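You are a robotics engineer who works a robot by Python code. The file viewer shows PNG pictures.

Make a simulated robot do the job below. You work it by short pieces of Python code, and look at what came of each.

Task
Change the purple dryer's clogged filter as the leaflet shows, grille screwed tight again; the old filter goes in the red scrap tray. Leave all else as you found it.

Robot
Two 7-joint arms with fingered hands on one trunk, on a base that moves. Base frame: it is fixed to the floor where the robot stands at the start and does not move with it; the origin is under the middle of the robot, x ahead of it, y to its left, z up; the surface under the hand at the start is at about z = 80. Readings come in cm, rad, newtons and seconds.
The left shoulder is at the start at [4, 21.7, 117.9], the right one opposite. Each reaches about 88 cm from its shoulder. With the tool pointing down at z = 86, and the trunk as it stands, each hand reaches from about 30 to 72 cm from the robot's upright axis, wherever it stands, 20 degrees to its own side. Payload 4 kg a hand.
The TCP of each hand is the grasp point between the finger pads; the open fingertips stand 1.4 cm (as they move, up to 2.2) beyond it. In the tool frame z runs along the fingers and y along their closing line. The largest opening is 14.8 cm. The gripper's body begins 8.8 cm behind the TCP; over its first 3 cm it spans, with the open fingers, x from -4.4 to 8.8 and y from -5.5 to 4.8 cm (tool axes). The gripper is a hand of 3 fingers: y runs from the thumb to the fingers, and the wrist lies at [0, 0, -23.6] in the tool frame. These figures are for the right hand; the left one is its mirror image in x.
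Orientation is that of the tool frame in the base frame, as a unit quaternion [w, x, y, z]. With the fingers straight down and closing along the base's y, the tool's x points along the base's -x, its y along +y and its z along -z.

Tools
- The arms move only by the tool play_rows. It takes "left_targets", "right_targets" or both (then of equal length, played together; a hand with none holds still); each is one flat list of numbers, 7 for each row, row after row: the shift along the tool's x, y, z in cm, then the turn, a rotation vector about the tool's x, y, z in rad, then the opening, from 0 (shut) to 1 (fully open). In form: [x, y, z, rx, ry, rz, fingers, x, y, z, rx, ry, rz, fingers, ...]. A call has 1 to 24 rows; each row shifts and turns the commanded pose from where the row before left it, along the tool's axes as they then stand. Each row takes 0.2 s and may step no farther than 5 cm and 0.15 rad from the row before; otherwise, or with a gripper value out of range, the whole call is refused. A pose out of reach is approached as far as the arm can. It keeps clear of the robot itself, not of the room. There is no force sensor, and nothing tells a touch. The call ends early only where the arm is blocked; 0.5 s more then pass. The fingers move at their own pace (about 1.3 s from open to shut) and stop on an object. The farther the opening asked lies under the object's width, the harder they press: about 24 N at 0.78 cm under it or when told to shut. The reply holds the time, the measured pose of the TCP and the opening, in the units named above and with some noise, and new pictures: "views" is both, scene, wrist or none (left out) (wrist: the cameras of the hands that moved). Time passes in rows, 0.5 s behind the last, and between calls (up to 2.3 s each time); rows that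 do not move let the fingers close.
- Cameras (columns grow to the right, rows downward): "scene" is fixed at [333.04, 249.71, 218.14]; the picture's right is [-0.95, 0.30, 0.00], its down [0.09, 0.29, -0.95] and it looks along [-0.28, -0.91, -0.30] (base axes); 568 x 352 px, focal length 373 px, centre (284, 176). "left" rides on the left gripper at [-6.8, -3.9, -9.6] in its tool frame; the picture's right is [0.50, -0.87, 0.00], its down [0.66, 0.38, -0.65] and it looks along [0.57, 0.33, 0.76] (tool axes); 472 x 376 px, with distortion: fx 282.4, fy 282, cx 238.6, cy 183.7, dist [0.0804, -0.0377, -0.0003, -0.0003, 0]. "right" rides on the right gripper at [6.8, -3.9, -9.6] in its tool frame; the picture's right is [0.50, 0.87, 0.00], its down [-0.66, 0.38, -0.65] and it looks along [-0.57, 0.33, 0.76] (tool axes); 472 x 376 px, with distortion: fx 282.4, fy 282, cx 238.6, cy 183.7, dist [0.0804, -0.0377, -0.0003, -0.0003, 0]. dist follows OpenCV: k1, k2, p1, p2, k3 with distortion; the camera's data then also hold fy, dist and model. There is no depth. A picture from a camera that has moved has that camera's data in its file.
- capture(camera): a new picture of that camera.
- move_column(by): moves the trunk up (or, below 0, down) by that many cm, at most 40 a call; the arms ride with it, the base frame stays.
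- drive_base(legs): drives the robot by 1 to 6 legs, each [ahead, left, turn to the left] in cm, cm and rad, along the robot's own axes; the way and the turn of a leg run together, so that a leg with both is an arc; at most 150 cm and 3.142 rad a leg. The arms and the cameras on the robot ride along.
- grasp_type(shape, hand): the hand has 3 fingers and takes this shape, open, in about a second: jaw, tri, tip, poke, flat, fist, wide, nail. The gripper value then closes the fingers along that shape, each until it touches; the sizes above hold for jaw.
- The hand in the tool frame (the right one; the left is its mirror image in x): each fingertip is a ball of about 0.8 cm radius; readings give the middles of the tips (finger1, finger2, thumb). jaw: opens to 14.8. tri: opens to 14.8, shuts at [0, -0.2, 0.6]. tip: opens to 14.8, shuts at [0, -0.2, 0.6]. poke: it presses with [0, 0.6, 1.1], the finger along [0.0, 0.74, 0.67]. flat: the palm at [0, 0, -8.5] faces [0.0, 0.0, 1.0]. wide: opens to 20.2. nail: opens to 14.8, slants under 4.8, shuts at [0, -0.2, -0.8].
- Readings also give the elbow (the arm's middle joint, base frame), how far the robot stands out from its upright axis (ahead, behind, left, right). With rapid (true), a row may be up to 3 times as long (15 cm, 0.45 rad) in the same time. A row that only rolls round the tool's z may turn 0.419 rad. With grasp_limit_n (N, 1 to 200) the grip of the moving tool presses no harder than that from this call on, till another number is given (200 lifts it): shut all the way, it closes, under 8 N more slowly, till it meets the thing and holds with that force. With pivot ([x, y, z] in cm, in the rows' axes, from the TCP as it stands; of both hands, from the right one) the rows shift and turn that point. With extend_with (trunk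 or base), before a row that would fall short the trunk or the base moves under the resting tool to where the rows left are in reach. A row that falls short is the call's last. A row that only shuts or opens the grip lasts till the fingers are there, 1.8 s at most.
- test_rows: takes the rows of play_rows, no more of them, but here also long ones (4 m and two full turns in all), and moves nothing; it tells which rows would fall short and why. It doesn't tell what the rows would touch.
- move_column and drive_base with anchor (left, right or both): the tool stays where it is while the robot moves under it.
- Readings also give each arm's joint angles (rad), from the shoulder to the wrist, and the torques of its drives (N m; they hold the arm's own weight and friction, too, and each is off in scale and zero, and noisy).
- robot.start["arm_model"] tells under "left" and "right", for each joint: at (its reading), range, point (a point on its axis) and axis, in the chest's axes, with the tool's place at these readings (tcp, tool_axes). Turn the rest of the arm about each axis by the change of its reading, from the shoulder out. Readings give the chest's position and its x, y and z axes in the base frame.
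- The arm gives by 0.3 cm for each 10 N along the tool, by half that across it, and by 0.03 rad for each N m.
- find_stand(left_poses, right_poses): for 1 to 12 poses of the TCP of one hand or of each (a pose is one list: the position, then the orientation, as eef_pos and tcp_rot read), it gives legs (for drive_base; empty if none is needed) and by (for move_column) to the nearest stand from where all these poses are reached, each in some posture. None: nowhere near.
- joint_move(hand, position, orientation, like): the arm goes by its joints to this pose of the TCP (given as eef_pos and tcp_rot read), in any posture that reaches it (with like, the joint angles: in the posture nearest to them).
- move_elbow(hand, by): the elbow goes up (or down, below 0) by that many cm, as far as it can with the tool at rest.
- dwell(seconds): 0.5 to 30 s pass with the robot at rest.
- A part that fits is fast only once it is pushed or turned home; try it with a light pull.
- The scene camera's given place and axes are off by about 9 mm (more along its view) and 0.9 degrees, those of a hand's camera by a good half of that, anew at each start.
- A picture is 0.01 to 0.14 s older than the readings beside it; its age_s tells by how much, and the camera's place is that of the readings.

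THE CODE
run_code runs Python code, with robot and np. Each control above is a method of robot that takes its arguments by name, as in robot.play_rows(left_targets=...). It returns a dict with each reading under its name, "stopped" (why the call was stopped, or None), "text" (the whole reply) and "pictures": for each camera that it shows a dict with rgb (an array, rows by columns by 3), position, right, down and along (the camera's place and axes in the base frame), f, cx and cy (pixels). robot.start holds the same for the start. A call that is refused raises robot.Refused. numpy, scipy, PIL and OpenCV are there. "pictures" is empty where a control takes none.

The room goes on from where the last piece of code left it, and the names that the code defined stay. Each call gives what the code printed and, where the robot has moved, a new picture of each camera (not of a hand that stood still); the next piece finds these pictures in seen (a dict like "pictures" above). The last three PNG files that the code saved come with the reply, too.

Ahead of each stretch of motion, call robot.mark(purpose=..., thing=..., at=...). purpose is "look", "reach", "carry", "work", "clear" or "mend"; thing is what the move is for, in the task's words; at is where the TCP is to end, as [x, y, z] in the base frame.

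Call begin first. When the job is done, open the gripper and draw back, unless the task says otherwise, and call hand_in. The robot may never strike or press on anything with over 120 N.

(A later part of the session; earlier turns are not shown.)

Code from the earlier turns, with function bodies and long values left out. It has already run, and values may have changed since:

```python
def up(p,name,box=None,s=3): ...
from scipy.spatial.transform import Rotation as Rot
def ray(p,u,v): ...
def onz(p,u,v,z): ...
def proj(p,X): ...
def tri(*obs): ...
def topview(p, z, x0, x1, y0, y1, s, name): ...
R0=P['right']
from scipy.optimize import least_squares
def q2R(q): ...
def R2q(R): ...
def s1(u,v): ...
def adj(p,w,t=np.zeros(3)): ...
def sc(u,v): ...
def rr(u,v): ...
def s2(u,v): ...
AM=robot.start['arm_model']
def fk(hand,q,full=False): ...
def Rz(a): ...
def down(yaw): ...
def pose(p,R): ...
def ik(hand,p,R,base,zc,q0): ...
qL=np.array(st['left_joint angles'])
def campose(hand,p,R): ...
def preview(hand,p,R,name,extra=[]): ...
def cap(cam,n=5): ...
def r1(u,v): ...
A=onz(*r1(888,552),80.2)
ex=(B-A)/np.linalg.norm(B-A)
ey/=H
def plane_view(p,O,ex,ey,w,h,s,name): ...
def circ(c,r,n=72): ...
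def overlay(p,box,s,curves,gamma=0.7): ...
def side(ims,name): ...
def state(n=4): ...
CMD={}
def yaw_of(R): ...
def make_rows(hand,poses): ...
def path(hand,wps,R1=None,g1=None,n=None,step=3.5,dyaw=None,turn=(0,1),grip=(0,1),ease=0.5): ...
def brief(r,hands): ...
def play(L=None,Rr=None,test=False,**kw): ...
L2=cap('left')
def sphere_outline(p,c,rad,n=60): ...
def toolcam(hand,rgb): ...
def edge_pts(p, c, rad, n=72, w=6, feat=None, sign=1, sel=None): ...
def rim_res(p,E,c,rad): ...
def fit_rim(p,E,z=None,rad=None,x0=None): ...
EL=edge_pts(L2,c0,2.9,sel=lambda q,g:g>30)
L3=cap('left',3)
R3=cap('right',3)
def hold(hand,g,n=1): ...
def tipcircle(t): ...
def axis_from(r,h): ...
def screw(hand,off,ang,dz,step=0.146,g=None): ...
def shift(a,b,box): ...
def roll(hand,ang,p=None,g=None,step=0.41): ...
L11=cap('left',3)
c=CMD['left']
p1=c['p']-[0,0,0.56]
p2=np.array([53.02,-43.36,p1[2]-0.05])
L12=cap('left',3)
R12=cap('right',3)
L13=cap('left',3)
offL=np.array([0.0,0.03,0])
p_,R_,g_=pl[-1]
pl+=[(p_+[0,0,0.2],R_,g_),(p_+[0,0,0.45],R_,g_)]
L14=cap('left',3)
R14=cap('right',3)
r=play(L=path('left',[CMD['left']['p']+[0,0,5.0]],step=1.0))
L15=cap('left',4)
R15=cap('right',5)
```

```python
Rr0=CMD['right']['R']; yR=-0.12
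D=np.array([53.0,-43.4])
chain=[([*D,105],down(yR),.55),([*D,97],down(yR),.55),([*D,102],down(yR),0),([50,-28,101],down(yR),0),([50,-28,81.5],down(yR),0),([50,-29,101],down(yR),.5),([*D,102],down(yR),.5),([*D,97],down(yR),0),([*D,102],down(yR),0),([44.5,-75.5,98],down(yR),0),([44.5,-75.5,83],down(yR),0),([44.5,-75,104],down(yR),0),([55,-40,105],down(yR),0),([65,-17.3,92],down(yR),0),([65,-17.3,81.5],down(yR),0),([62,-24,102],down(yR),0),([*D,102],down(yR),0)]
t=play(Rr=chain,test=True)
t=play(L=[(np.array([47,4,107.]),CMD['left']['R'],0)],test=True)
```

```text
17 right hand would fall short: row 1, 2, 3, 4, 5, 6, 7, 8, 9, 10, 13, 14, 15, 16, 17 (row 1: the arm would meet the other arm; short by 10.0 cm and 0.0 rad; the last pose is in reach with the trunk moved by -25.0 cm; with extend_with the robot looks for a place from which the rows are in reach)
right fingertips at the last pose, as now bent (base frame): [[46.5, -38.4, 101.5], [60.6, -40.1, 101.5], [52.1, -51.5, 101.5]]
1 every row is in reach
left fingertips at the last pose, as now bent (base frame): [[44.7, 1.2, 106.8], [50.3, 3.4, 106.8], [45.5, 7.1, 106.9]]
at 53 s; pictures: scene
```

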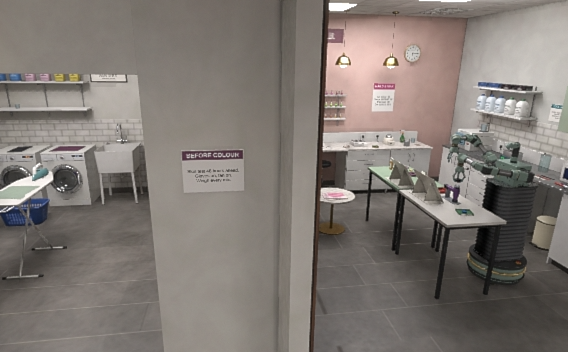

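```python
park=np.array([47,4,107.])
Lp=[(park,CMD['left']['R'],0)]*(len(chain)+1)
t=play(L=Lp,Rr=[(CMD['right']['p'],Rr0,1)]+chain,test=True)
base=(6.92,-20.66,-0.121)
qa,_=ik('right',[*D,105],down(yR),base,117.9,qL); print(qa,_)
for p_ in([*D,97],[50,-28,81.5],[44.5,-75.5,83],[65,-17.3,81.5],[65,-17.3,92]): print(p_,ik('right',p_,down(yR),base,117.9,qa))
```

```text
18 right hand would fall short: row 5, 6, 7, 8, 9, 14, 15, 16, 17, 18 (row 5: joint 1, 2 at its end (1 is at the shoulder); short by 13.9 cm and 0.0 rad; the last pose is in reach with the trunk moved by -25.0 cm; with extend_with the robot looks for a place from which the rows are in reach)
left fingertips at the last pose, as now bent (base frame): [[44.7, 1.2, 106.8], [50.3, 3.4, 106.8], [45.5, 7.1, 106.9]]
right fingertips at the last pose, as now bent (base frame): [[46.5, -38.4, 101.5], [60.6, -40.1, 101.5], [52.1, -51.5, 101.5]]
[ 1.45  0.55 -1.05  1.77 -2.81  2.8   1.52] 0.0
[np.float64(53.0), np.float64(-43.4), 97] (array([ 1.27,  0.57, -1.04,  1.82, -2.81,  2.61,  1.65]), 0.0)
[50, -28, 81.5] (array([ 1.06,  0.26, -1.31,  1.76, -2.81,  2.2 ,  2.18]), 0.0)
[44.5, -75.5, 83] (array([ 0.7 ,  1.16, -0.73,  1.57, -2.51,  1.93,  1.21]), 0.0)
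[65, -17.3, 81.5] (array([ 1.21, -0.32, -1.13,  0.55, -2.81,  1.88,  1.77]), 0.0)
[65, -17.3, 92] (array([ 1.37, -0.26, -1.14,  0.73, -2.81,  2.16,  1.73]), 0.0)
at 53 s; pictures: scene
```

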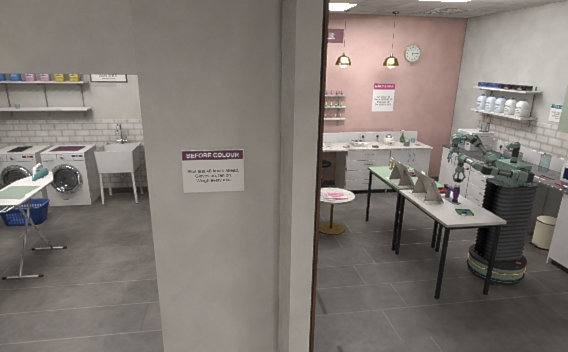

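```python
def ik2(hand,p,R,q0,base=base,zc=117.9,wt=np.array([1,1,1,1,1,1,0.05])):
    Rb=Rz(base[2]); c=np.array([base[0],base[1],zc])+Rb@np.array([0.55,-0.2,0])
    pc=Rb.T@(np.array(p)-c); Rc=Rb.T@R; rg=np.array(AM[hand]['range'])
    def f(q):
        a,b=fk(hand,q); return np.r_[a-pc,30*Rot.from_matrix(b@Rc.T).as_rotvec(),0.05*wt*(q-q0)]
    s=least_squares(f,np.clip(q0,rg[:,0]+.06,rg[:,1]-.06),bounds=(rg[:,0]+.05,rg[:,1]-.05))
    return s.x.round(2),round(float(np.linalg.norm(s.fun[:6])),2)
def world_fk(hand,q,base=base,zc=117.9):
    Rb=Rz(base[2]); c=np.array([base[0],base[1],zc])+Rb@np.array([0.55,-0.2,0]); a,b,P_=fk(hand,q,True)
    return c+Rb@a,Rb@b,[c+Rb@x for x in P_]
qR1=np.array(r['right_joint angles'])
for seed in([1.9,0.55,-1.6,1.8,-1.9,2.0,1.5],[1.6,0.55,-1.3,1.8,-2.3,2.3,1.5]):
    qa,e=ik2('right',[52,-44.5,108],down(yR),np.array(seed)); print(qa,e)
    for t_ in np.linspace(0,1,9):
        a,b,P_=world_fk('right',qR1+(qa-qR1)*t_); print('  ',a.round(1),b[:,2].round(2),'elbow',P_[3].round(0))
    for p_ in([*D,97],[50,-28,81.5],[44.5,-75.5,83],[65,-17.3,81.5],[65,-17.3,92]):
        q_,e=ik2('right',p_,down(yR),qa); print(p_,q_,e,'elbow',world_fk('right',q_)[2][3].round(0))
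print('left parked',[x.round(0) for x in world_fk('left',ik2('left',park,CMD['left']['R'],np.array(r['left_joint angles']))[0])[2]])
```

```text
[ 1.92  0.66 -1.65  1.78 -1.94  2.02  2.01] 0.0
   [ 39.7 -68.7 118.9] [ 0.01 -0.   -1.  ] elbow [ 12. -72. 140.]
   [ 35.6 -73.5 115.6] [ 0.08  0.12 -0.99] elbow [  6. -75. 134.]
   [ 34.2 -74.4 110.3] [ 0.13  0.27 -0.95] elbow [  4. -78. 127.]
   [ 36.1 -71.7 105.2] [ 0.13  0.41 -0.9 ] elbow [  6. -79. 120.]
   [ 40.  -66.4 102. ] [ 0.09  0.51 -0.86] elbow [ 11. -79. 116.]
   [ 44.4 -59.6 101.2] [ 0.01  0.53 -0.85] elbow [ 18. -78. 114.]
   [ 47.9 -52.7 102.4] [-0.06  0.45 -0.89] elbow [ 25. -75. 116.]
   [ 50.3 -47.3 104.7] [-0.07  0.27 -0.96] elbow [ 31. -71. 121.]
   [ 52.  -44.3 107.9] [-0.  0. -1.] elbow [ 35. -66. 128.]
[np.float64(53.0), np.float64(-43.4), 97] [ 1.71  0.65 -1.69  1.82 -2.04  1.82  2.16] 0.0 elbow [ 36. -66. 122.]
[50, -28, 81.5] [ 1.41  0.28 -1.79  1.77 -2.25  1.61  2.62] 0.0 elbow [ 43. -54. 112.]
[44.5, -75.5, 83] [ 1.47  1.25 -1.82  1.57 -2.02  1.46  1.48] 0.0 elbow [ 18. -78. 116.]
[65, -17.3, 81.5] [ 1.38 -0.28 -1.73  0.58 -2.07  1.62  1.97] 0.0 elbow [ 43. -34. 111.]
[65, -17.3, 92] [ 1.57 -0.22 -1.7   0.75 -2.03  1.79  1.98] 0.0 elbow [ 44. -36. 118.]
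[ 1.7   0.65 -1.32  1.78 -2.29  2.38  1.84] 0.0
   [ 39.7 -68.7 118.9] [ 0.01 -0.   -1.  ] elbow [ 12. -72. 140.]
   [ 35.5 -73.5 115.8] [ 0.06  0.1  -0.99] elbow [  7. -75. 134.]
   [ 33.7 -74.9 110.8] [ 0.09  0.23 -0.97] elbow [  5. -78. 127.]
   [ 34.8 -73.  105.7] [ 0.08  0.35 -0.93] elbow [  6. -79. 121.]
   [ 38.3 -68.5 102.1] [ 0.05  0.44 -0.9 ] elbow [ 10. -79. 115.]
   [ 42.7 -62.5 100.8] [-0.01  0.45 -0.89] elbow [ 17. -78. 112.]
   [ 46.8 -55.8 101.8] [-0.07  0.39 -0.92] elbow [ 25. -75. 113.]
   [ 49.9 -49.6 104.4] [-0.07  0.23 -0.97] elbow [ 31. -71. 117.]
   [ 52.  -44.5 108. ] [ 0. -0. -1.] elbow [ 36. -66. 123.]
[np.float64(53.0), np.float64(-43.4), 97] [ 1.47  0.64 -1.34  1.82 -2.37  2.18  1.98] 0.0 elbow [ 37. -66. 116.]
[50, -28, 81.5] [ 1.2   0.29 -1.5   1.77 -2.56  1.95  2.39] 0.0 elbow [ 41. -54. 105.]
[44.5, -75.5, 83] [ 1.14  1.25 -1.37  1.57 -2.19  1.63  1.4 ] 0.0 elbow [ 17. -78. 113.]
[65, -17.3, 81.5] [ 1.28 -0.28 -1.41  0.58 -2.46  1.77  1.88] 0.0 elbow [ 43. -34. 109.]
[65, -17.3, 92] [ 1.46 -0.22 -1.4   0.75 -2.44  1.99  1.88] 0.0 elbow [ 44. -36. 115.]
left parked [array([ 13.,  -7., 118.]), array([ 14.,   0., 118.]), array([ 20.,   9., 118.]), array([ 37.,  28., 121.]), array([ 42.,  21., 125.]), array([ 47.,   4., 131.]), array([ 47.,   4., 125.])]
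at 53 s; pictures: none, as the robot has not moved
```

```python
tgt=[52.0,-44.3,111.0]
qa,e=ik2('right',tgt,down(yR),np.array([1.95,0.6,-1.6,1.8,-1.95,2.1,1.5])); print(qa,e)
tp=np.array([[4.2,2.4,.6],[-4.2,2.4,.6],[0,-4.85,.6]])
for t_ in np.linspace(0,1,11):
    a,b,P_=world_fk('right',qR1+(qa-qR1)*t_); T=a+tp@b.T; print(a.round(1),'lowest tip',T[T[:,2].argmin()].round(1))
robot.mark(purpose='carry',thing='grille',at=park.tolist())
pl=path('left',[[52.0,-33,106.5],park],step=4.5)
pr=path('right',[CMD['right']['p']],g1=0.55,n=len(pl))
r=play(L=pl,Rr=pr)
L16=cap('left',4); R16=cap('right',6)
plane_view(R16,A,ex,ey,(-2,46),(-2,34),24,'leaf.png')
side([overlay(R16,(300,140,410,250),8,[])],'o.png')
```

```text
[ 1.96  0.65 -1.61  1.73 -1.95  2.11  1.95] 0.0
[ 39.7 -68.7 118.9] lowest tip [ 35.8 -65.8 118.3]
[ 36.2 -72.8 116.8] lowest tip [ 34.7 -77.3 115.6]
[ 34.3 -74.5 113.1] lowest tip [ 32.4 -78.6 111.3]
[ 34.6 -73.8 108.9] lowest tip [ 32.4 -77.5 106.6]
[ 36.8 -71.  105.4] lowest tip [ 34.5 -74.4 102.7]
[ 40.1 -66.7 103.3] lowest tip [ 38.  -69.9 100.3]
[ 43.7 -61.4 102.8] lowest tip [ 41.8 -64.7  99.8]
[ 46.9 -55.8 103.8] lowest tip [ 45.4 -59.5 101. ]
[ 49.3 -50.8 105.7] lowest tip [ 48.2 -54.9 103.3]
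[ 51.  -46.8 108.2] lowest tip [ 50.2 -51.3 106.5]
[ 52.1 -44.4 111.2] lowest tip [ 51.5 -49.2 110.6]
t 57.2 stopped None
left pos [46.74, 4.2, 107.36] cmd [ 47.   4. 107.] yaw -2.757 roterr [ 0.007  0.004 -0.004] open 5.39
  tips [[-2.97, 1.74, 0.6], [3.01, 1.85, 0.66], [-0.01, -3.21, 0.49]] 
  q [1.705, 1.08, -1.246, 2.196, -2.18, 2.426, 2.325] 
  tau [10.9, -0.7, 5.85, -1.03, 0.16, 0.0, -0.15]
right pos [40.05, -68.98, 118.74] cmd [ 40.01 -69.03 118.61] yaw -0.122 roterr [ 0.002 -0.    -0.   ] open 8.08
  tips [[4.2, 2.43, 0.58], [-4.22, 2.38, 0.61], [0.01, -4.84, 0.67]] 
  q [-0.192, 2.21, 0.374, 1.696, -1.574, 1.958, 1.255] 
  tau [8.17, 12.33, 5.3, -3.42, 0.09, 0.04, 0.03]
at 57 s; pictures: scene, right, left, leaf.png, o.png
```

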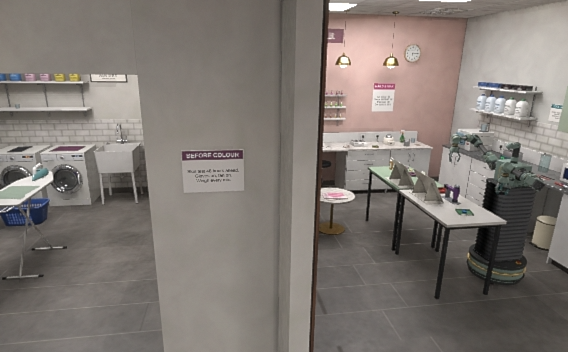

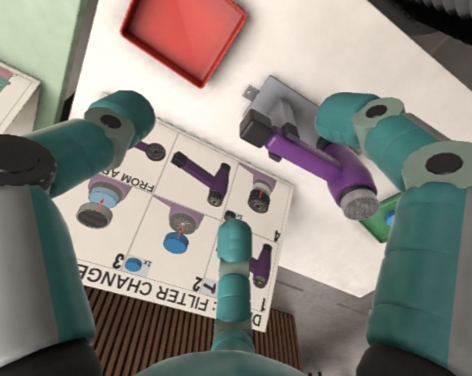

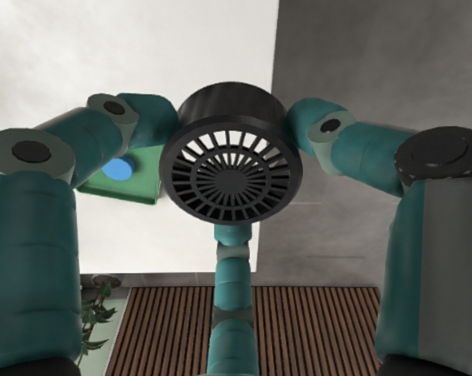

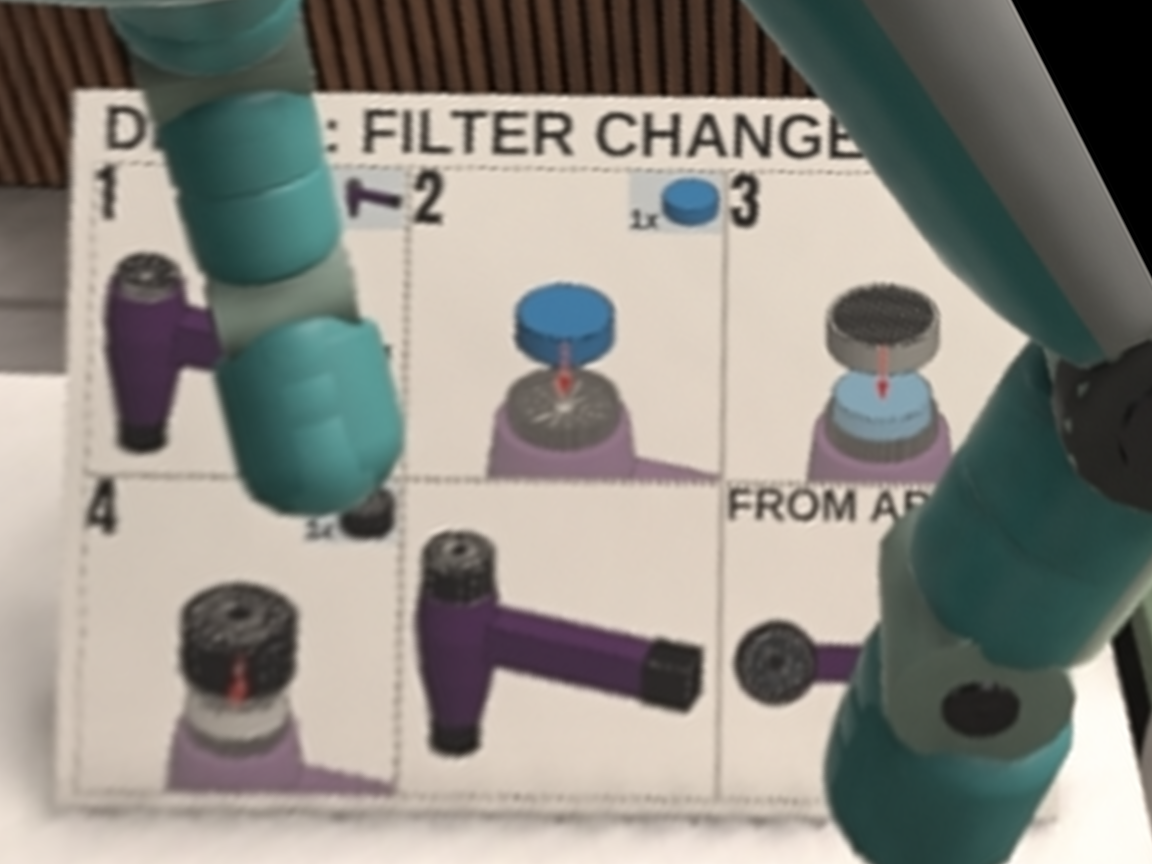

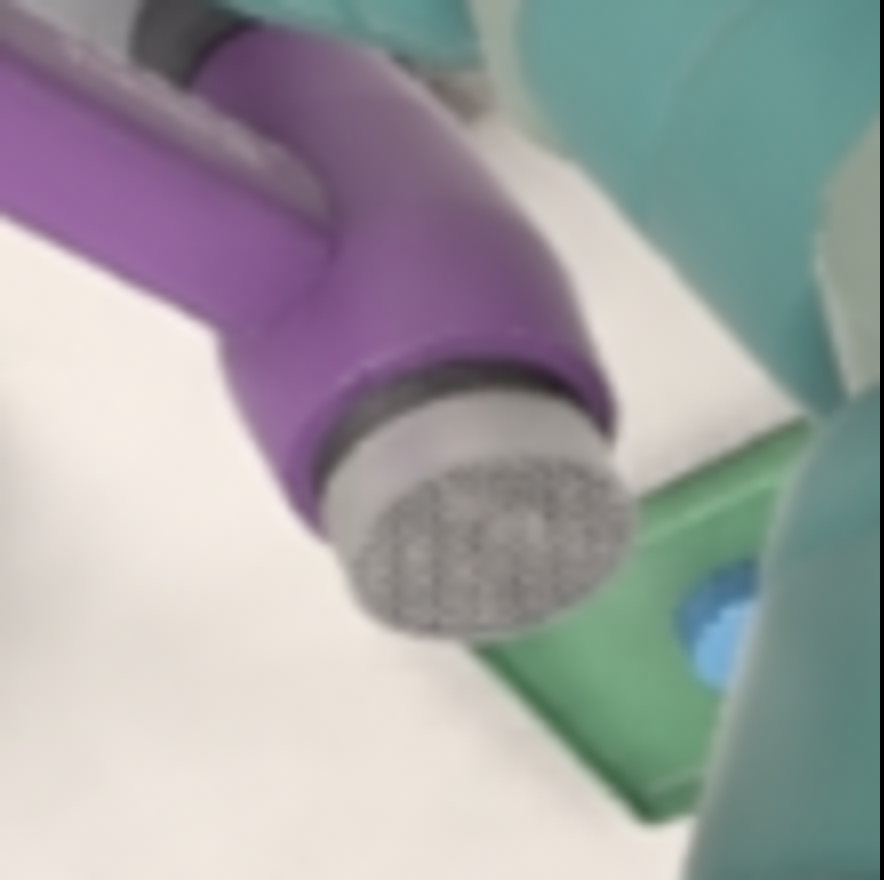

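```python
robot.mark(purpose='reach',thing='mesh cap over the filter',at=[52.6,-43.7,111.0])
tgt=[52.6,-43.7,111.0]
r=robot.joint_move(hand='right',position=tgt,orientation=[float(v) for v in R2q(down(yR))],like=[float(v) for v in qa])
CMD['right']=dict(p=np.array(tgt),R=down(yR),g=0.55)
brief(r,['right']); print(r['right_elbow'],r['chest position'],r['robot x, y, heading'])
R17=cap('right',5)
up(R17,'r.png',None,3)
t=play(Rr=chain,test=True)
```

```text
t 62.8 stopped None
right pos [52.62, -43.68, 111.09] cmd [ 52.6 -43.7 111. ] yaw -0.120 roterr [ 0.006  0.002 -0.   ] open 8.09
  tips [[4.2, 2.43, 0.58], [-4.22, 2.38, 0.61], [0.01, -4.84, 0.67]] 
  q [1.955, 0.63, -1.592, 1.726, -1.963, 2.128, 1.957] 
  tau [16.04, -1.18, 6.1, -1.97, 0.02, -0.09, 0.03]
[34.76, -65.05, 129.88] [7.57, -20.6, 117.92] [6.92, -20.65, -0.121]
17 every row is in reach
right fingertips at the last pose, as now bent (base frame): [[49.1, -40.5, 101.4], [57.4, -41.5, 101.4], [52.4, -48.3, 101.4]]
at 63 s; pictures: scene, right, r.png
```

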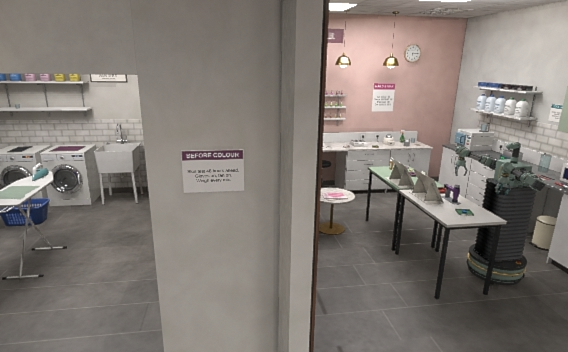

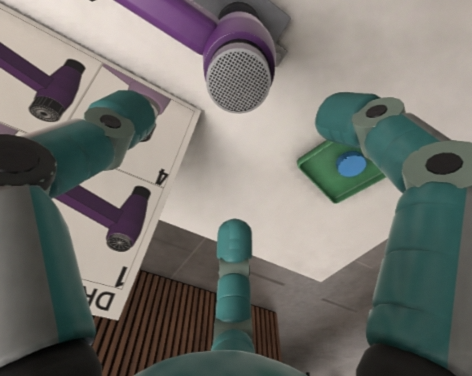

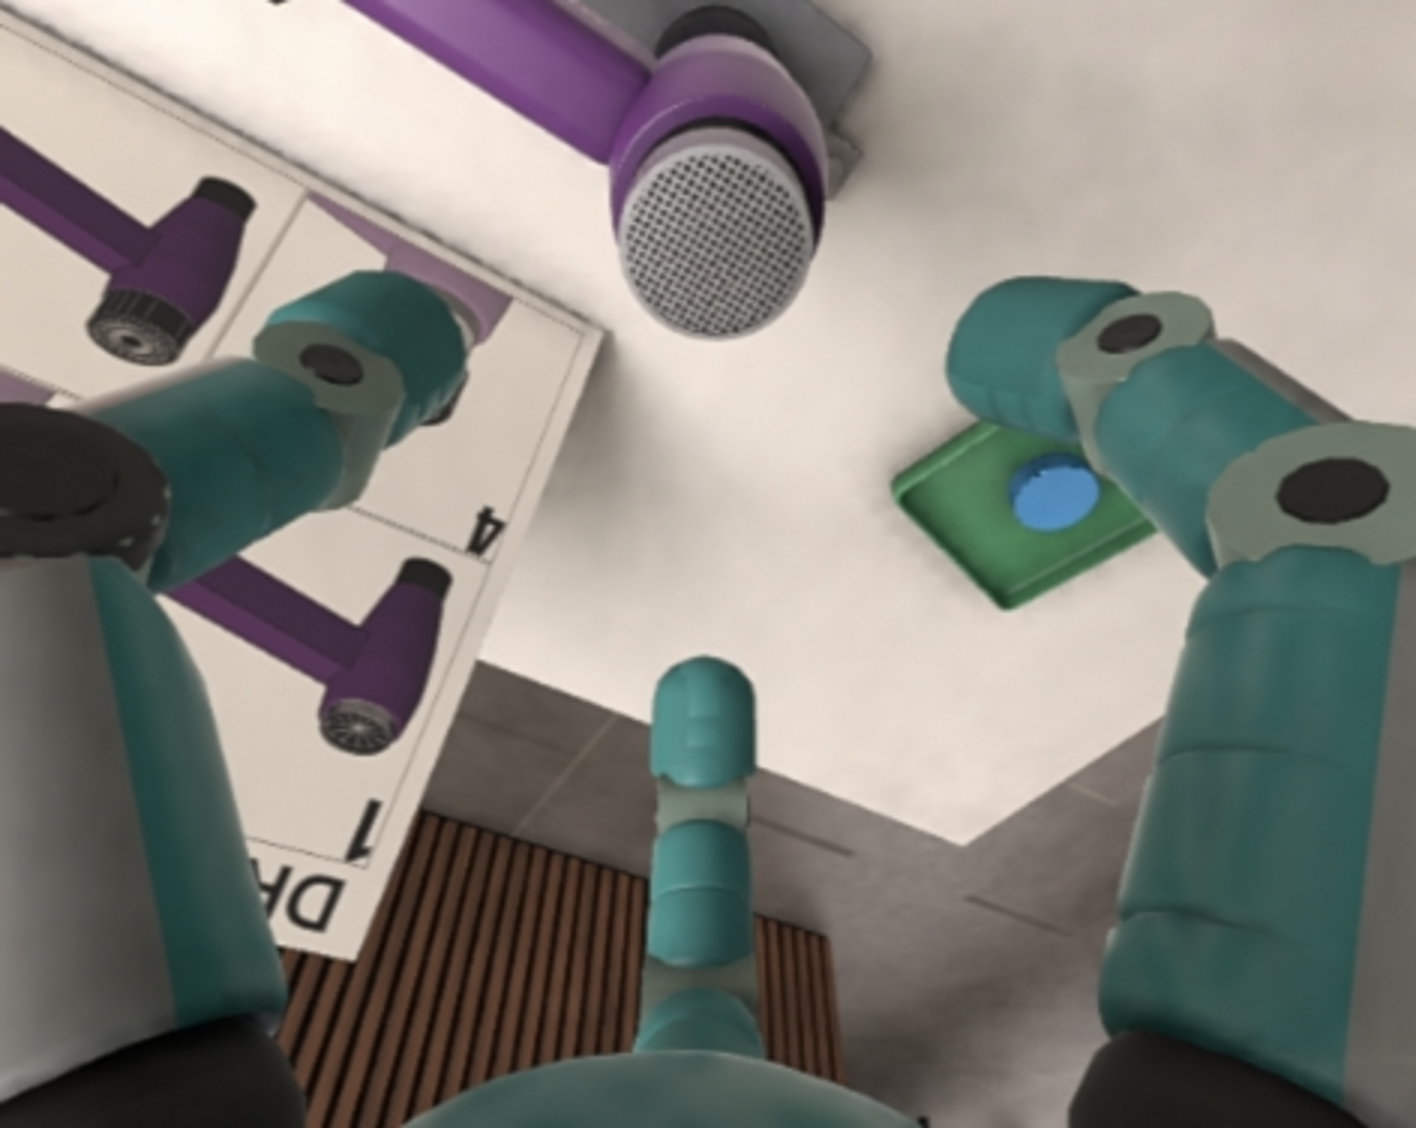

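```python
robot.mark(purpose='reach',thing='mesh cap over the filter',at=[52.9,-43.4,102.0])
r=play(Rr=path('right',[[52.9,-43.4,102.0]],g1=0.5,step=3))
R18=cap('right',6)
C0=np.array([53.0,-43.4,98.6])
cv=[circ(C0,2.5),circ(C0-[0,0,1.5],2.5),circ(C0-[0,0,2.5],3.1)]
side([overlay(R17,(190,15,290,125),7,cv),overlay(R18,(160,30,320,200),5,cv)],'o.png')
```

```text
t 64.1 stopped None
right pos [53.07, -43.24, 101.96] cmd [ 52.9 -43.4 102. ] yaw -0.118 roterr [0.004 0.002 0.002] open 7.35
  tips [[3.9, 2.2, 0.6], [-3.85, 2.21, 0.53], [-0.03, -4.49, 0.63]] 
  q [1.765, 0.648, -1.597, 1.812, -2.049, 1.976, 2.087] 
  tau [15.79, -0.79, 6.69, -0.85, 0.0, -0.13, 0.11]
at 64 s; pictures: scene, right, o.png
```

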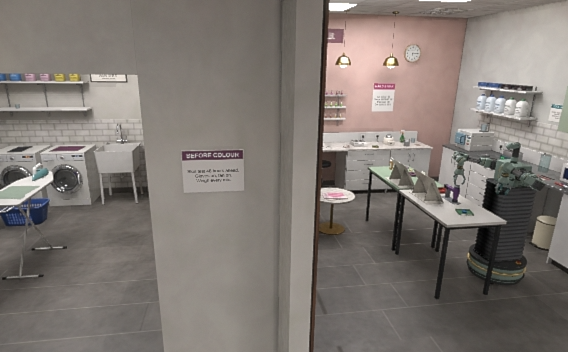

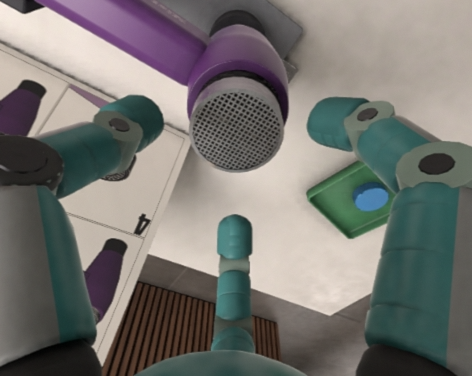

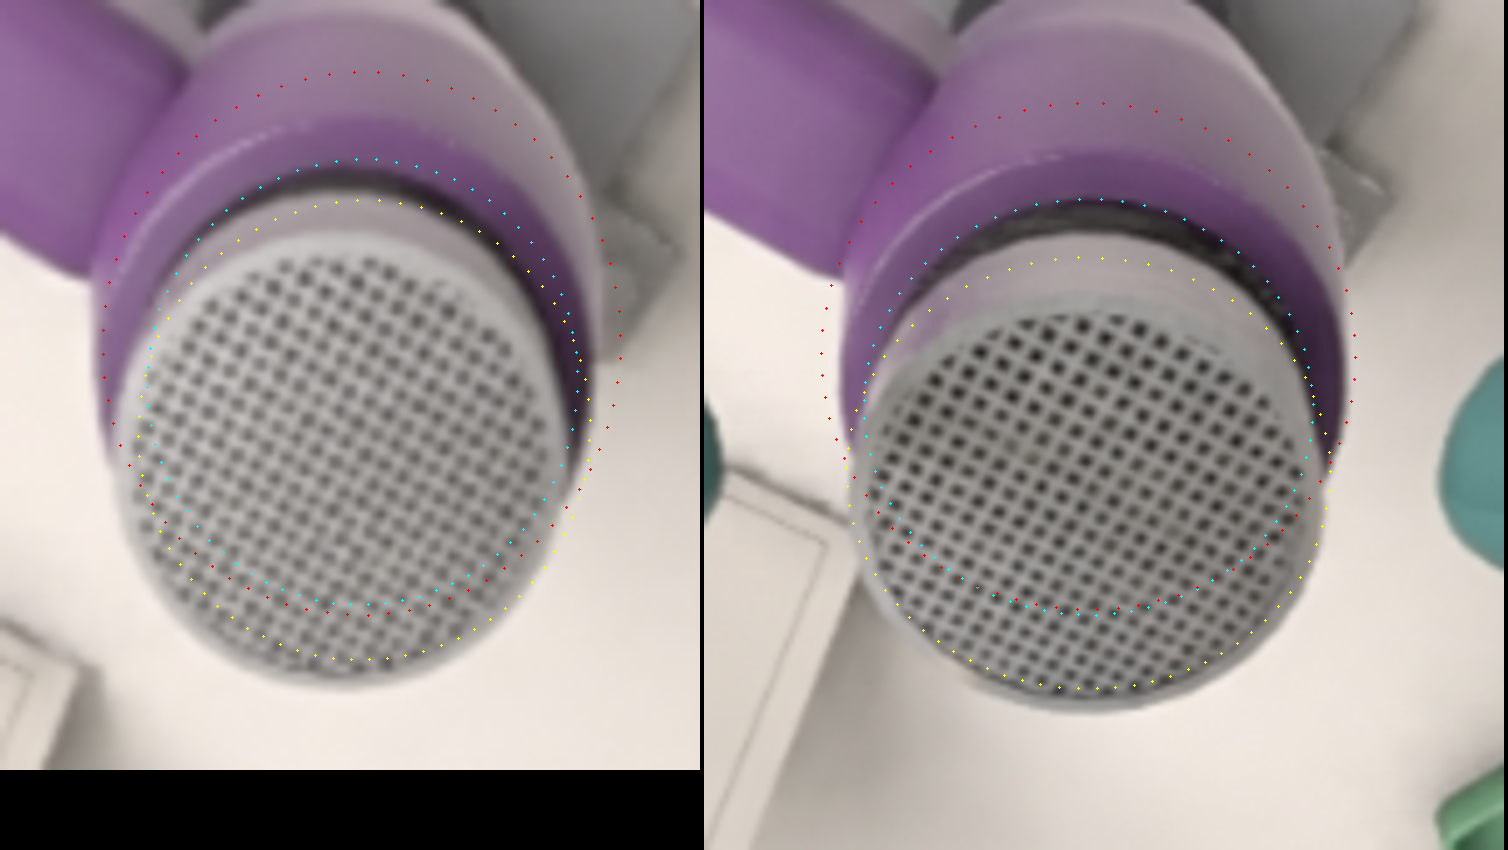

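```python
def pix(box,s,pts,dx=0): return np.array([[box[0]+(u-dx+.5)/s-.5,box[1]+(v+.5)/s-.5,1] for u,v in pts])
E17=pix((190,15),7,[(350,229),(345,688),(110,450),(572,455),(180,622),(508,618),(185,290),(505,292)])
E18=pix((160,30),5,[(1090,293),(1088,712),(853,520),(1326,515),(925,650),(1255,650),(935,345),(1245,345)],704)
c17=onz(R17,238.7,80,98.6); c18=onz(R18,236.8,131,98.6)
E17a=edge_pts(R17,c17,2.5,w=2.5,sel=lambda q,g:g>8 and q[1]>86); E18a=edge_pts(R18,c18,2.47,w=4,sel=lambda q,g:g>10 and q[1]>136)
E17b=np.vstack([E17a,E17[[0,0,0,2,3,6,7]]]); E18b=np.vstack([E18a,E18[[0,0,0,2,3,6,7]]])
for rad in(2.4,2.45,2.5,2.55):
    print(rad,fit_rim(R17,E17b,rad=rad,x0=c17),fit_rim(R18,E18b,rad=rad,x0=c18))
print(R17['position'],R18['position'])
# grille from the two left views
c3=onz(L3,233,172,99.3); EL3=edge_pts(L3,c3,2.9,w=9,sel=lambda q,g:g>30 and q[1]>165)
for rad in(2.8,2.85,2.9,2.95): print(rad,fit_rim(L2,EL,rad=rad,x0=c3),fit_rim(L3,EL3,rad=rad,x0=c3))
print(L2['position'],L3['position'])
print('filter',tri((R17,1056/3-.5,499/3-.5),(R0,283.5,197.2)),tri((R17,1056/3-.5,499/3-.5),(R18,371.5,197.5),(L3,682/2-.5,462/2-.5),(L16,117.5,169.5)))
print('far corner',tri((R17,963/3-.5,846/3-.5),rr(793,853),r1(1083,893),(R18,331,315.5)))
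print('leaflet corner',tri((R17,606/3-.5,332/3-.5),r1(888,552)))
```

```text
2.4 (array([ 52.975, -43.644,  99.576]), 0.028, 29) (array([ 53.114, -43.257,  98.838]), 0.027, 36)
2.45 (array([ 53.132, -43.574,  99.134]), 0.029, 29) (array([ 53.261, -43.194,  98.571]), 0.028, 36)
2.5 (array([ 53.29 , -43.504,  98.693]), 0.03, 29) (array([ 53.408, -43.13 ,  98.304]), 0.028, 36)
2.55 (array([ 53.447, -43.434,  98.251]), 0.031, 29) (array([ 53.554, -43.066,  98.037]), 0.029, 36)
[ 45.43 -46.99 120.73] [ 46.07 -46.32 111.64]
2.8 (array([ 52.447, -43.977,  99.981]), 0.004, 45) (array([ 52.305, -43.862,  99.518]), 0.007, 34)
2.85 (array([ 52.542, -43.902,  99.722]), 0.004, 45) (array([ 52.411, -43.791,  99.367]), 0.007, 34)
2.9 (array([ 52.636, -43.828,  99.464]), 0.004, 45) (array([ 52.518, -43.72 ,  99.216]), 0.008, 34)
2.95 (array([ 52.731, -43.753,  99.206]), 0.004, 45) (array([ 52.624, -43.649,  99.066]), 0.008, 34)
[ 47.13 -48.17 114.45] [ 46.37 -47.83 107.95]
filter (array([ 65.25508367, -17.19517664,  81.69375115]), [0.03260011886522099, 0.03260011886524219]) (array([ 64.49966082, -17.25568732,  81.45982838]), [0.7624894778977851, 0.38896737148623295, 0.5935003198086488, 0.5601714060246114])
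far corner (array([101.0269231 ,   1.00366187,  80.23878976]), [0.2507396508053657, 0.18846321899411303, 0.29835825164385377, 0.37330688416281266])
leaflet corner (array([ 66.08099691, -44.19013304,  80.3518983 ]), [0.03230027371341228, 0.032300273713428744])
at 64 s; pictures: none, as the robot has not moved
```

```python
robot.mark(purpose='reach',thing='mesh cap over the filter',at=[53.0,-43.4,98.0])
r=play(Rr=path('right',[[53.0,-43.4,98.0]],g1=0.47,step=1.5))
R19=cap('right',5)
side([overlay(R19,(100,50,380,290),5,[])],'o.png')
c19=onz(R19,235,178,98.2); E19=edge_pts(R19,c19,2.55,w=9,sel=lambda q,g:g>10 and q[1]>180 and abs(q[0]-235)>20)
for rad in(2.5,2.55,2.6): print(rad,fit_rim(R19,E19,rad=rad,x0=c19))
```

```text
t 65.4 stopped None
right pos [53.12, -43.23, 97.93] cmd [ 53.  -43.4  98. ] yaw -0.118 roterr [0.004 0.002 0.002] open 6.86
  tips [[3.64, 2.05, 0.56], [-3.57, 2.1, 0.53], [-0.01, -4.3, 0.64]] 
  q [1.684, 0.658, -1.607, 1.836, -2.093, 1.915, 2.129] 
  tau [16.6, -0.15, 6.33, -0.31, 0.04, -0.03, 0.07]
2.5 (array([ 53.508, -43.274,  98.115]), 0.017, 27)
2.55 (array([ 53.661, -43.206,  97.923]), 0.017, 27)
2.6 (array([ 53.814, -43.139,  97.731]), 0.018, 27)
at 65 s; pictures: scene, right, o.png
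```

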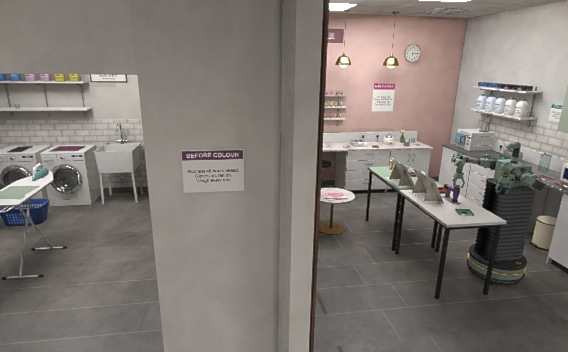

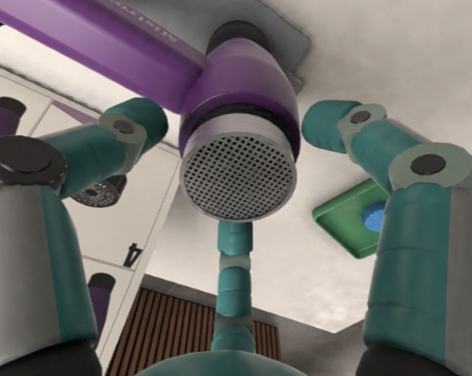

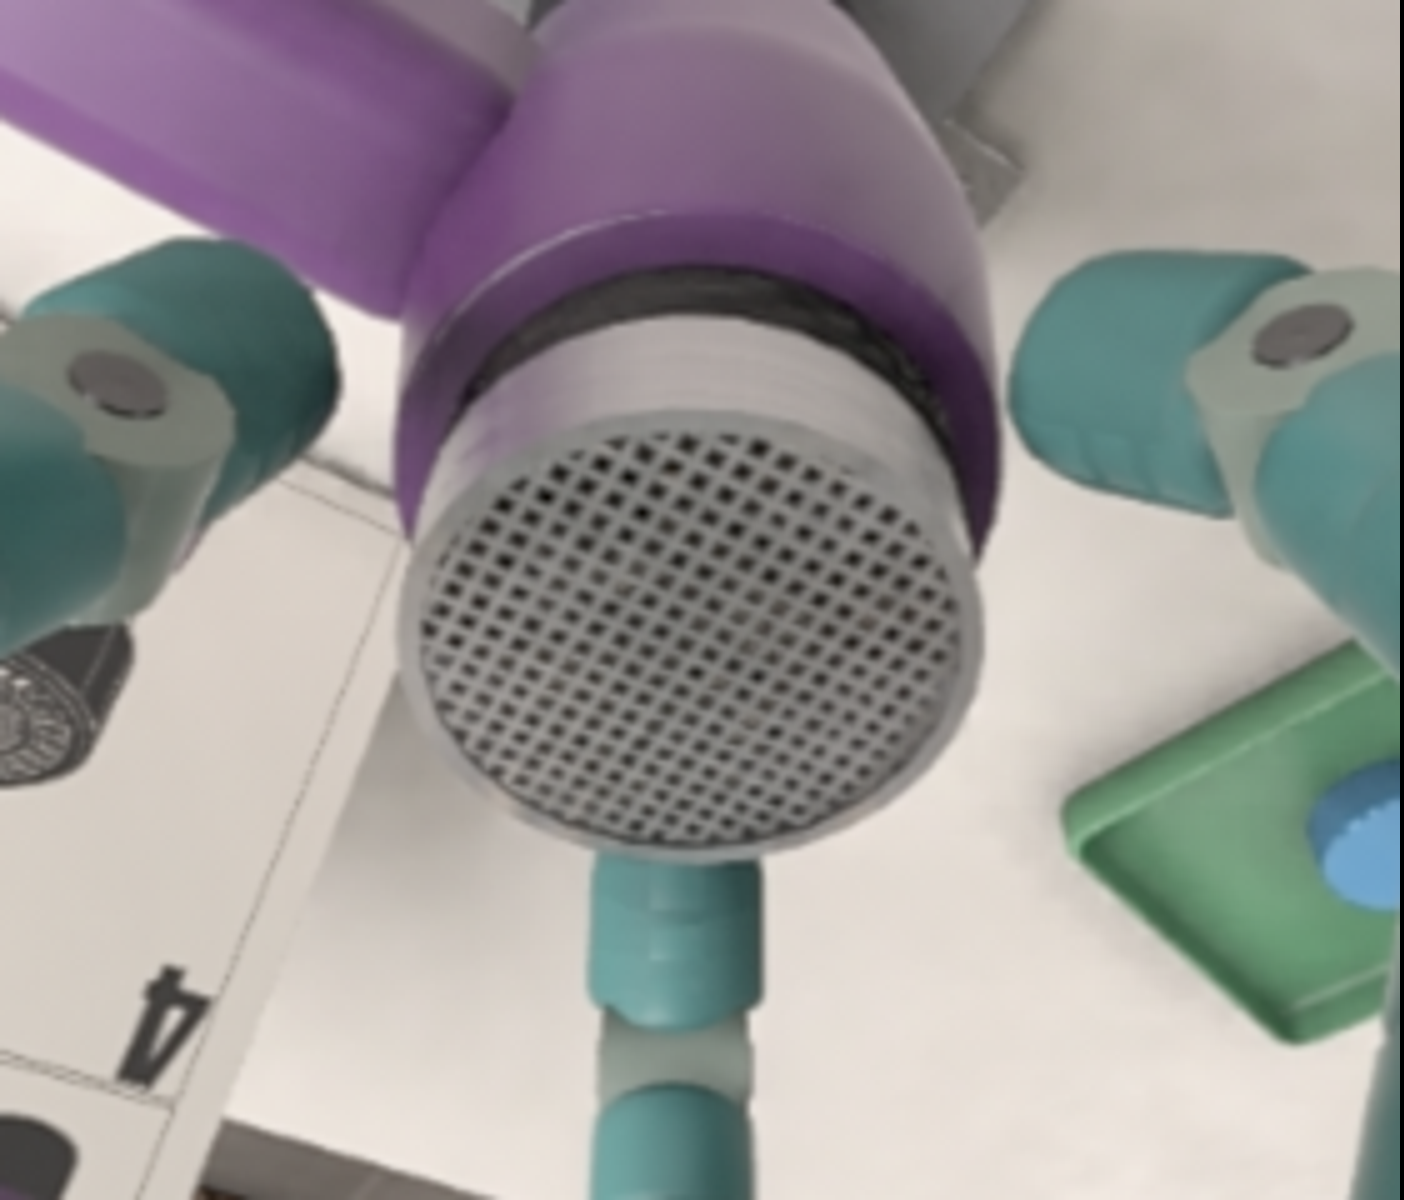

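```python
robot.mark(purpose='reach',thing='mesh cap over the filter',at=[53.0,-43.4,98.0])
r=play(Rr=hold('right',0.0),grasp_limit_n=8)
axis_from(r,'right')
R20=cap('right',5)
side([overlay(R20,(100,50,380,290),5,[])],'o.png')
```

```text
t 67.0 stopped None
right pos [53.14, -43.19, 97.97] cmd [ 53.  -43.4  98. ] yaw -0.120 roterr [ 0.004 -0.    -0.   ] open 4.7
  tips [[2.82, 1.57, 0.59], [-2.59, 1.33, 0.54], [-0.07, -3.05, 0.6]] 
  q [1.684, 0.656, -1.607, 1.833, -2.093, 1.915, 2.128] 
  tau [15.99, -0.82, 6.2, -1.15, -0.15, -0.22, 0.03]
tip circle (tool) [0.179 0.008] radius 3.068 base [ 52.96 -43.16  97.39]
at 67 s; pictures: scene, right, o.png
```

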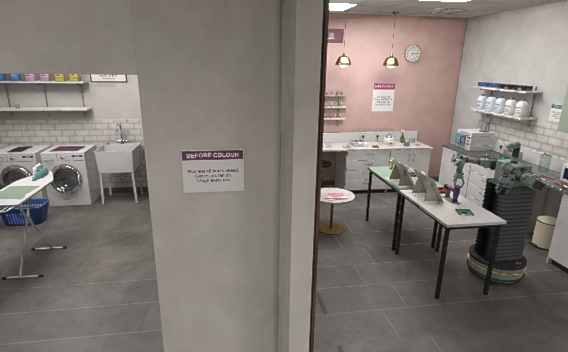

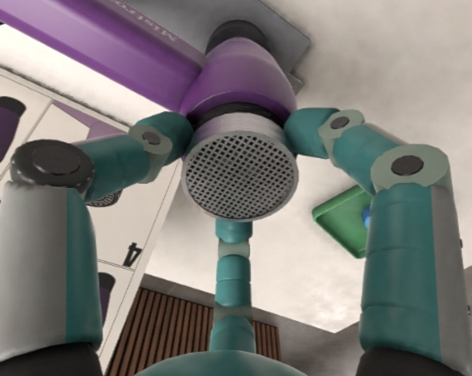

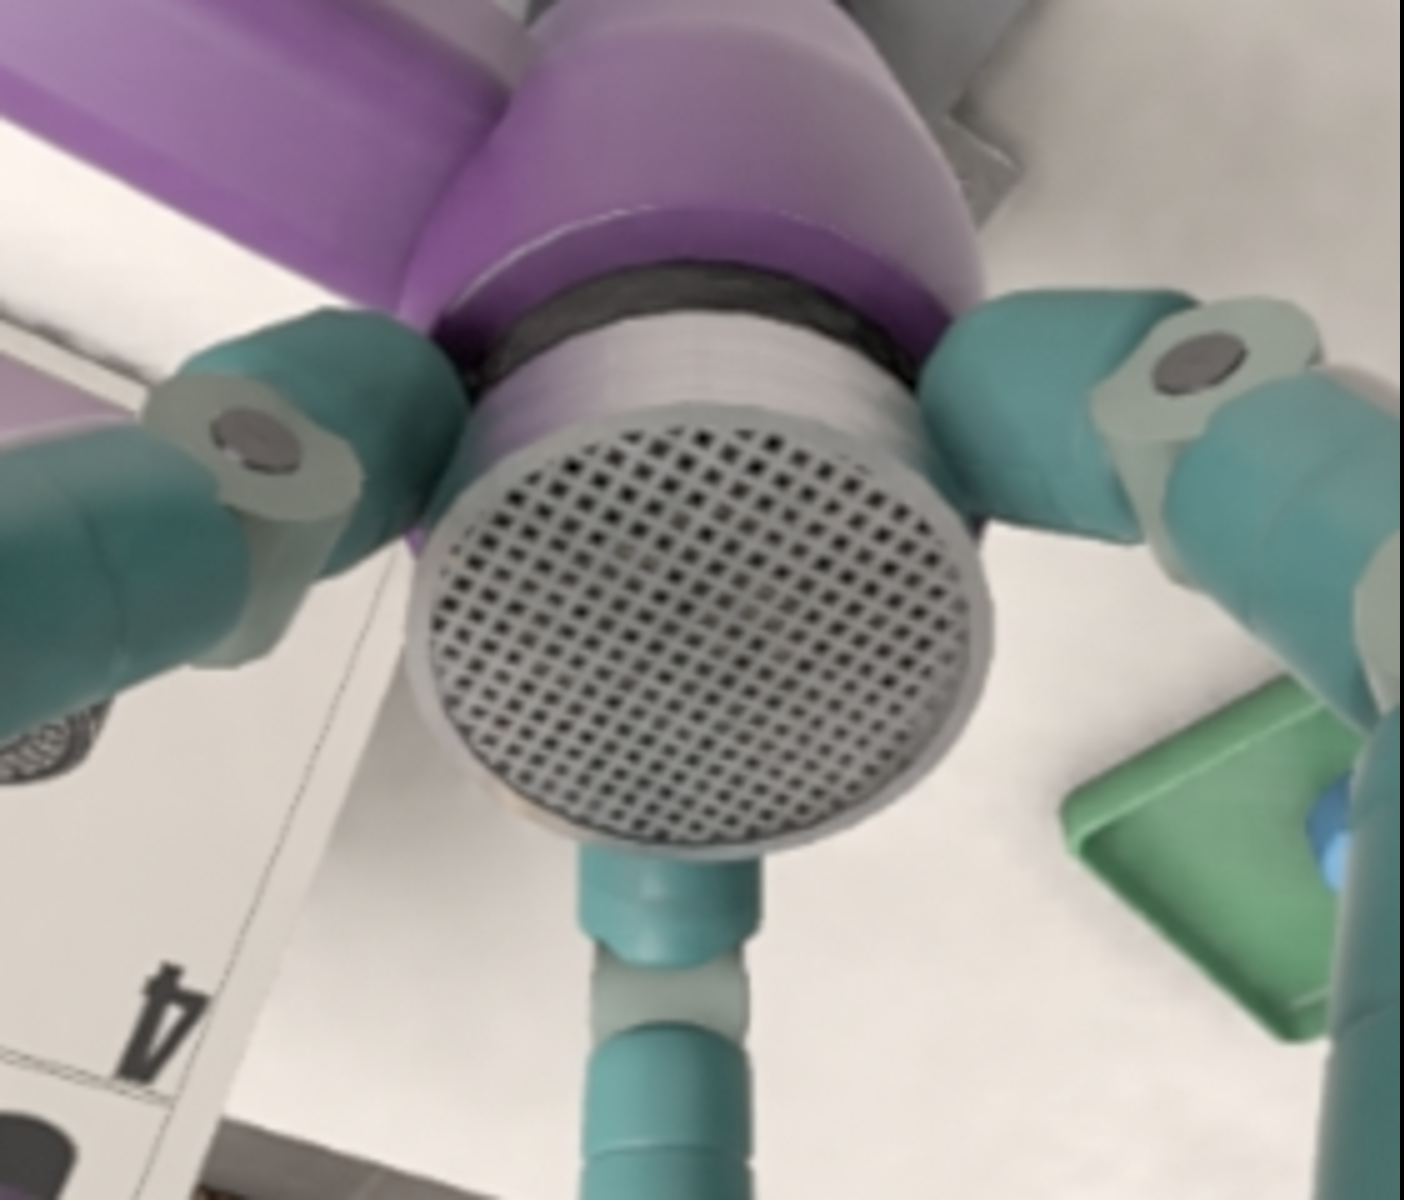

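```python
CAP0=dict(p=CMD['right']['p'].copy(),meas=r['right_eef_pos'],tips=r['right_fingertips'])
robot.mark(purpose='carry',thing='mesh cap',at=[53.0,-43.4,102.0])
r=play(Rr=path('right',[[53.0,-43.4,102.0]],step=0.9))
axis_from(r,'right')
R21=cap('right',5)
side([overlay(R21,(100,10,380,250),5,[])],'o.png')
```

```text
t 68.7 stopped None
right pos [53.0, -43.45, 102.02] cmd [ 53.  -43.4 102. ] yaw -0.120 roterr [ 0.004 -0.    -0.   ] open 4.61
  tips [[2.75, 1.55, 0.62], [-2.48, 1.41, 0.49], [0.01, -2.94, 0.49]] 
  q [1.763, 0.651, -1.593, 1.819, -2.051, 1.979, 2.089] 
  tau [16.82, -1.17, 6.22, -1.16, 0.12, 0.02, 0.04]
tip circle (tool) [0.174 0.041] radius 2.986 base [ 52.83 -43.39 101.49]
at 69 s; pictures: scene, right, o.png
```

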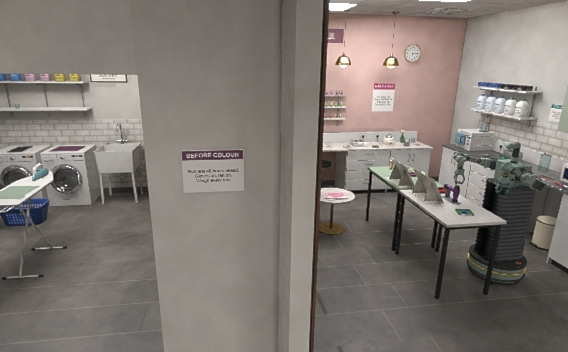

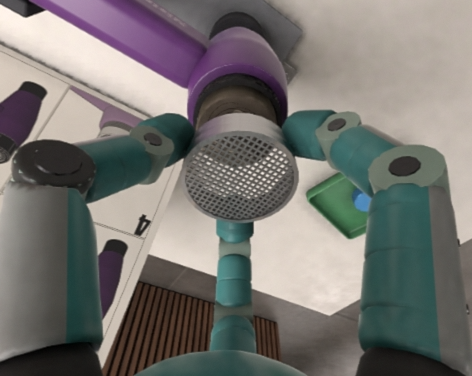

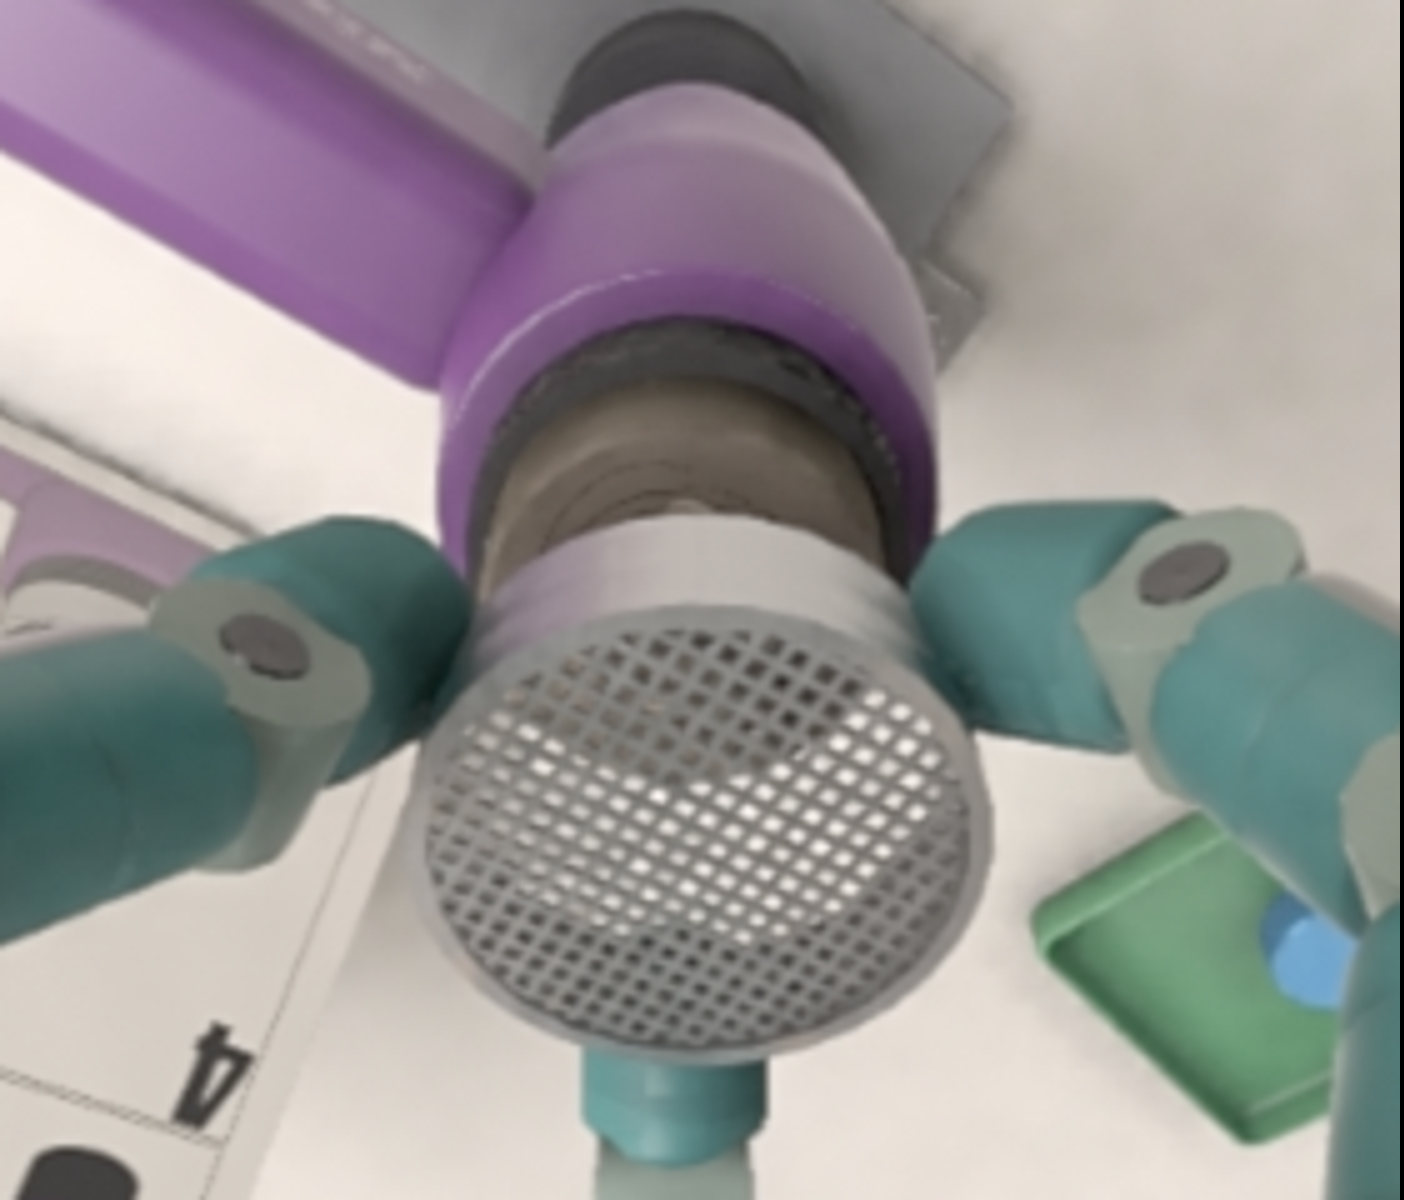

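```python
PARKC=np.array([50.0,-27.5,81.7])
robot.mark(purpose='carry',thing='mesh cap',at=PARKC.tolist())
pl=path('right',[[51.8,-37,102.0],[50.3,-29.5,96],[50.0,-27.5,87],PARKC],step=3.6,ease=0.75)
r=play(Rr=pl)
axis_from(r,'right')
R22=cap('right',5)
side([overlay(R22,(100,40,380,280),5,[],gamma=1.0)],'o.png')
S22=cap('scene',4); up(S22,'s.png',(425,140,525,230),10)
```

```text
t 71.8 stopped None
right pos [50.01, -27.44, 81.6] cmd [ 50.  -27.5  81.7] yaw -0.120 roterr [ 0.002 -0.    -0.   ] open 4.61
  tips [[2.75, 1.55, 0.62], [-2.48, 1.41, 0.49], [0.01, -2.94, 0.49]] 
  q [1.37, 0.281, -1.703, 1.784, -2.325, 1.712, 2.578] 
  tau [16.64, -0.19, 6.57, 1.06, -0.03, -0.11, 0.1]
tip circle (tool) [0.174 0.041] radius 2.986 base [ 49.84 -27.38  81.07]
at 72 s; pictures: scene, right, o.png, s.png
```

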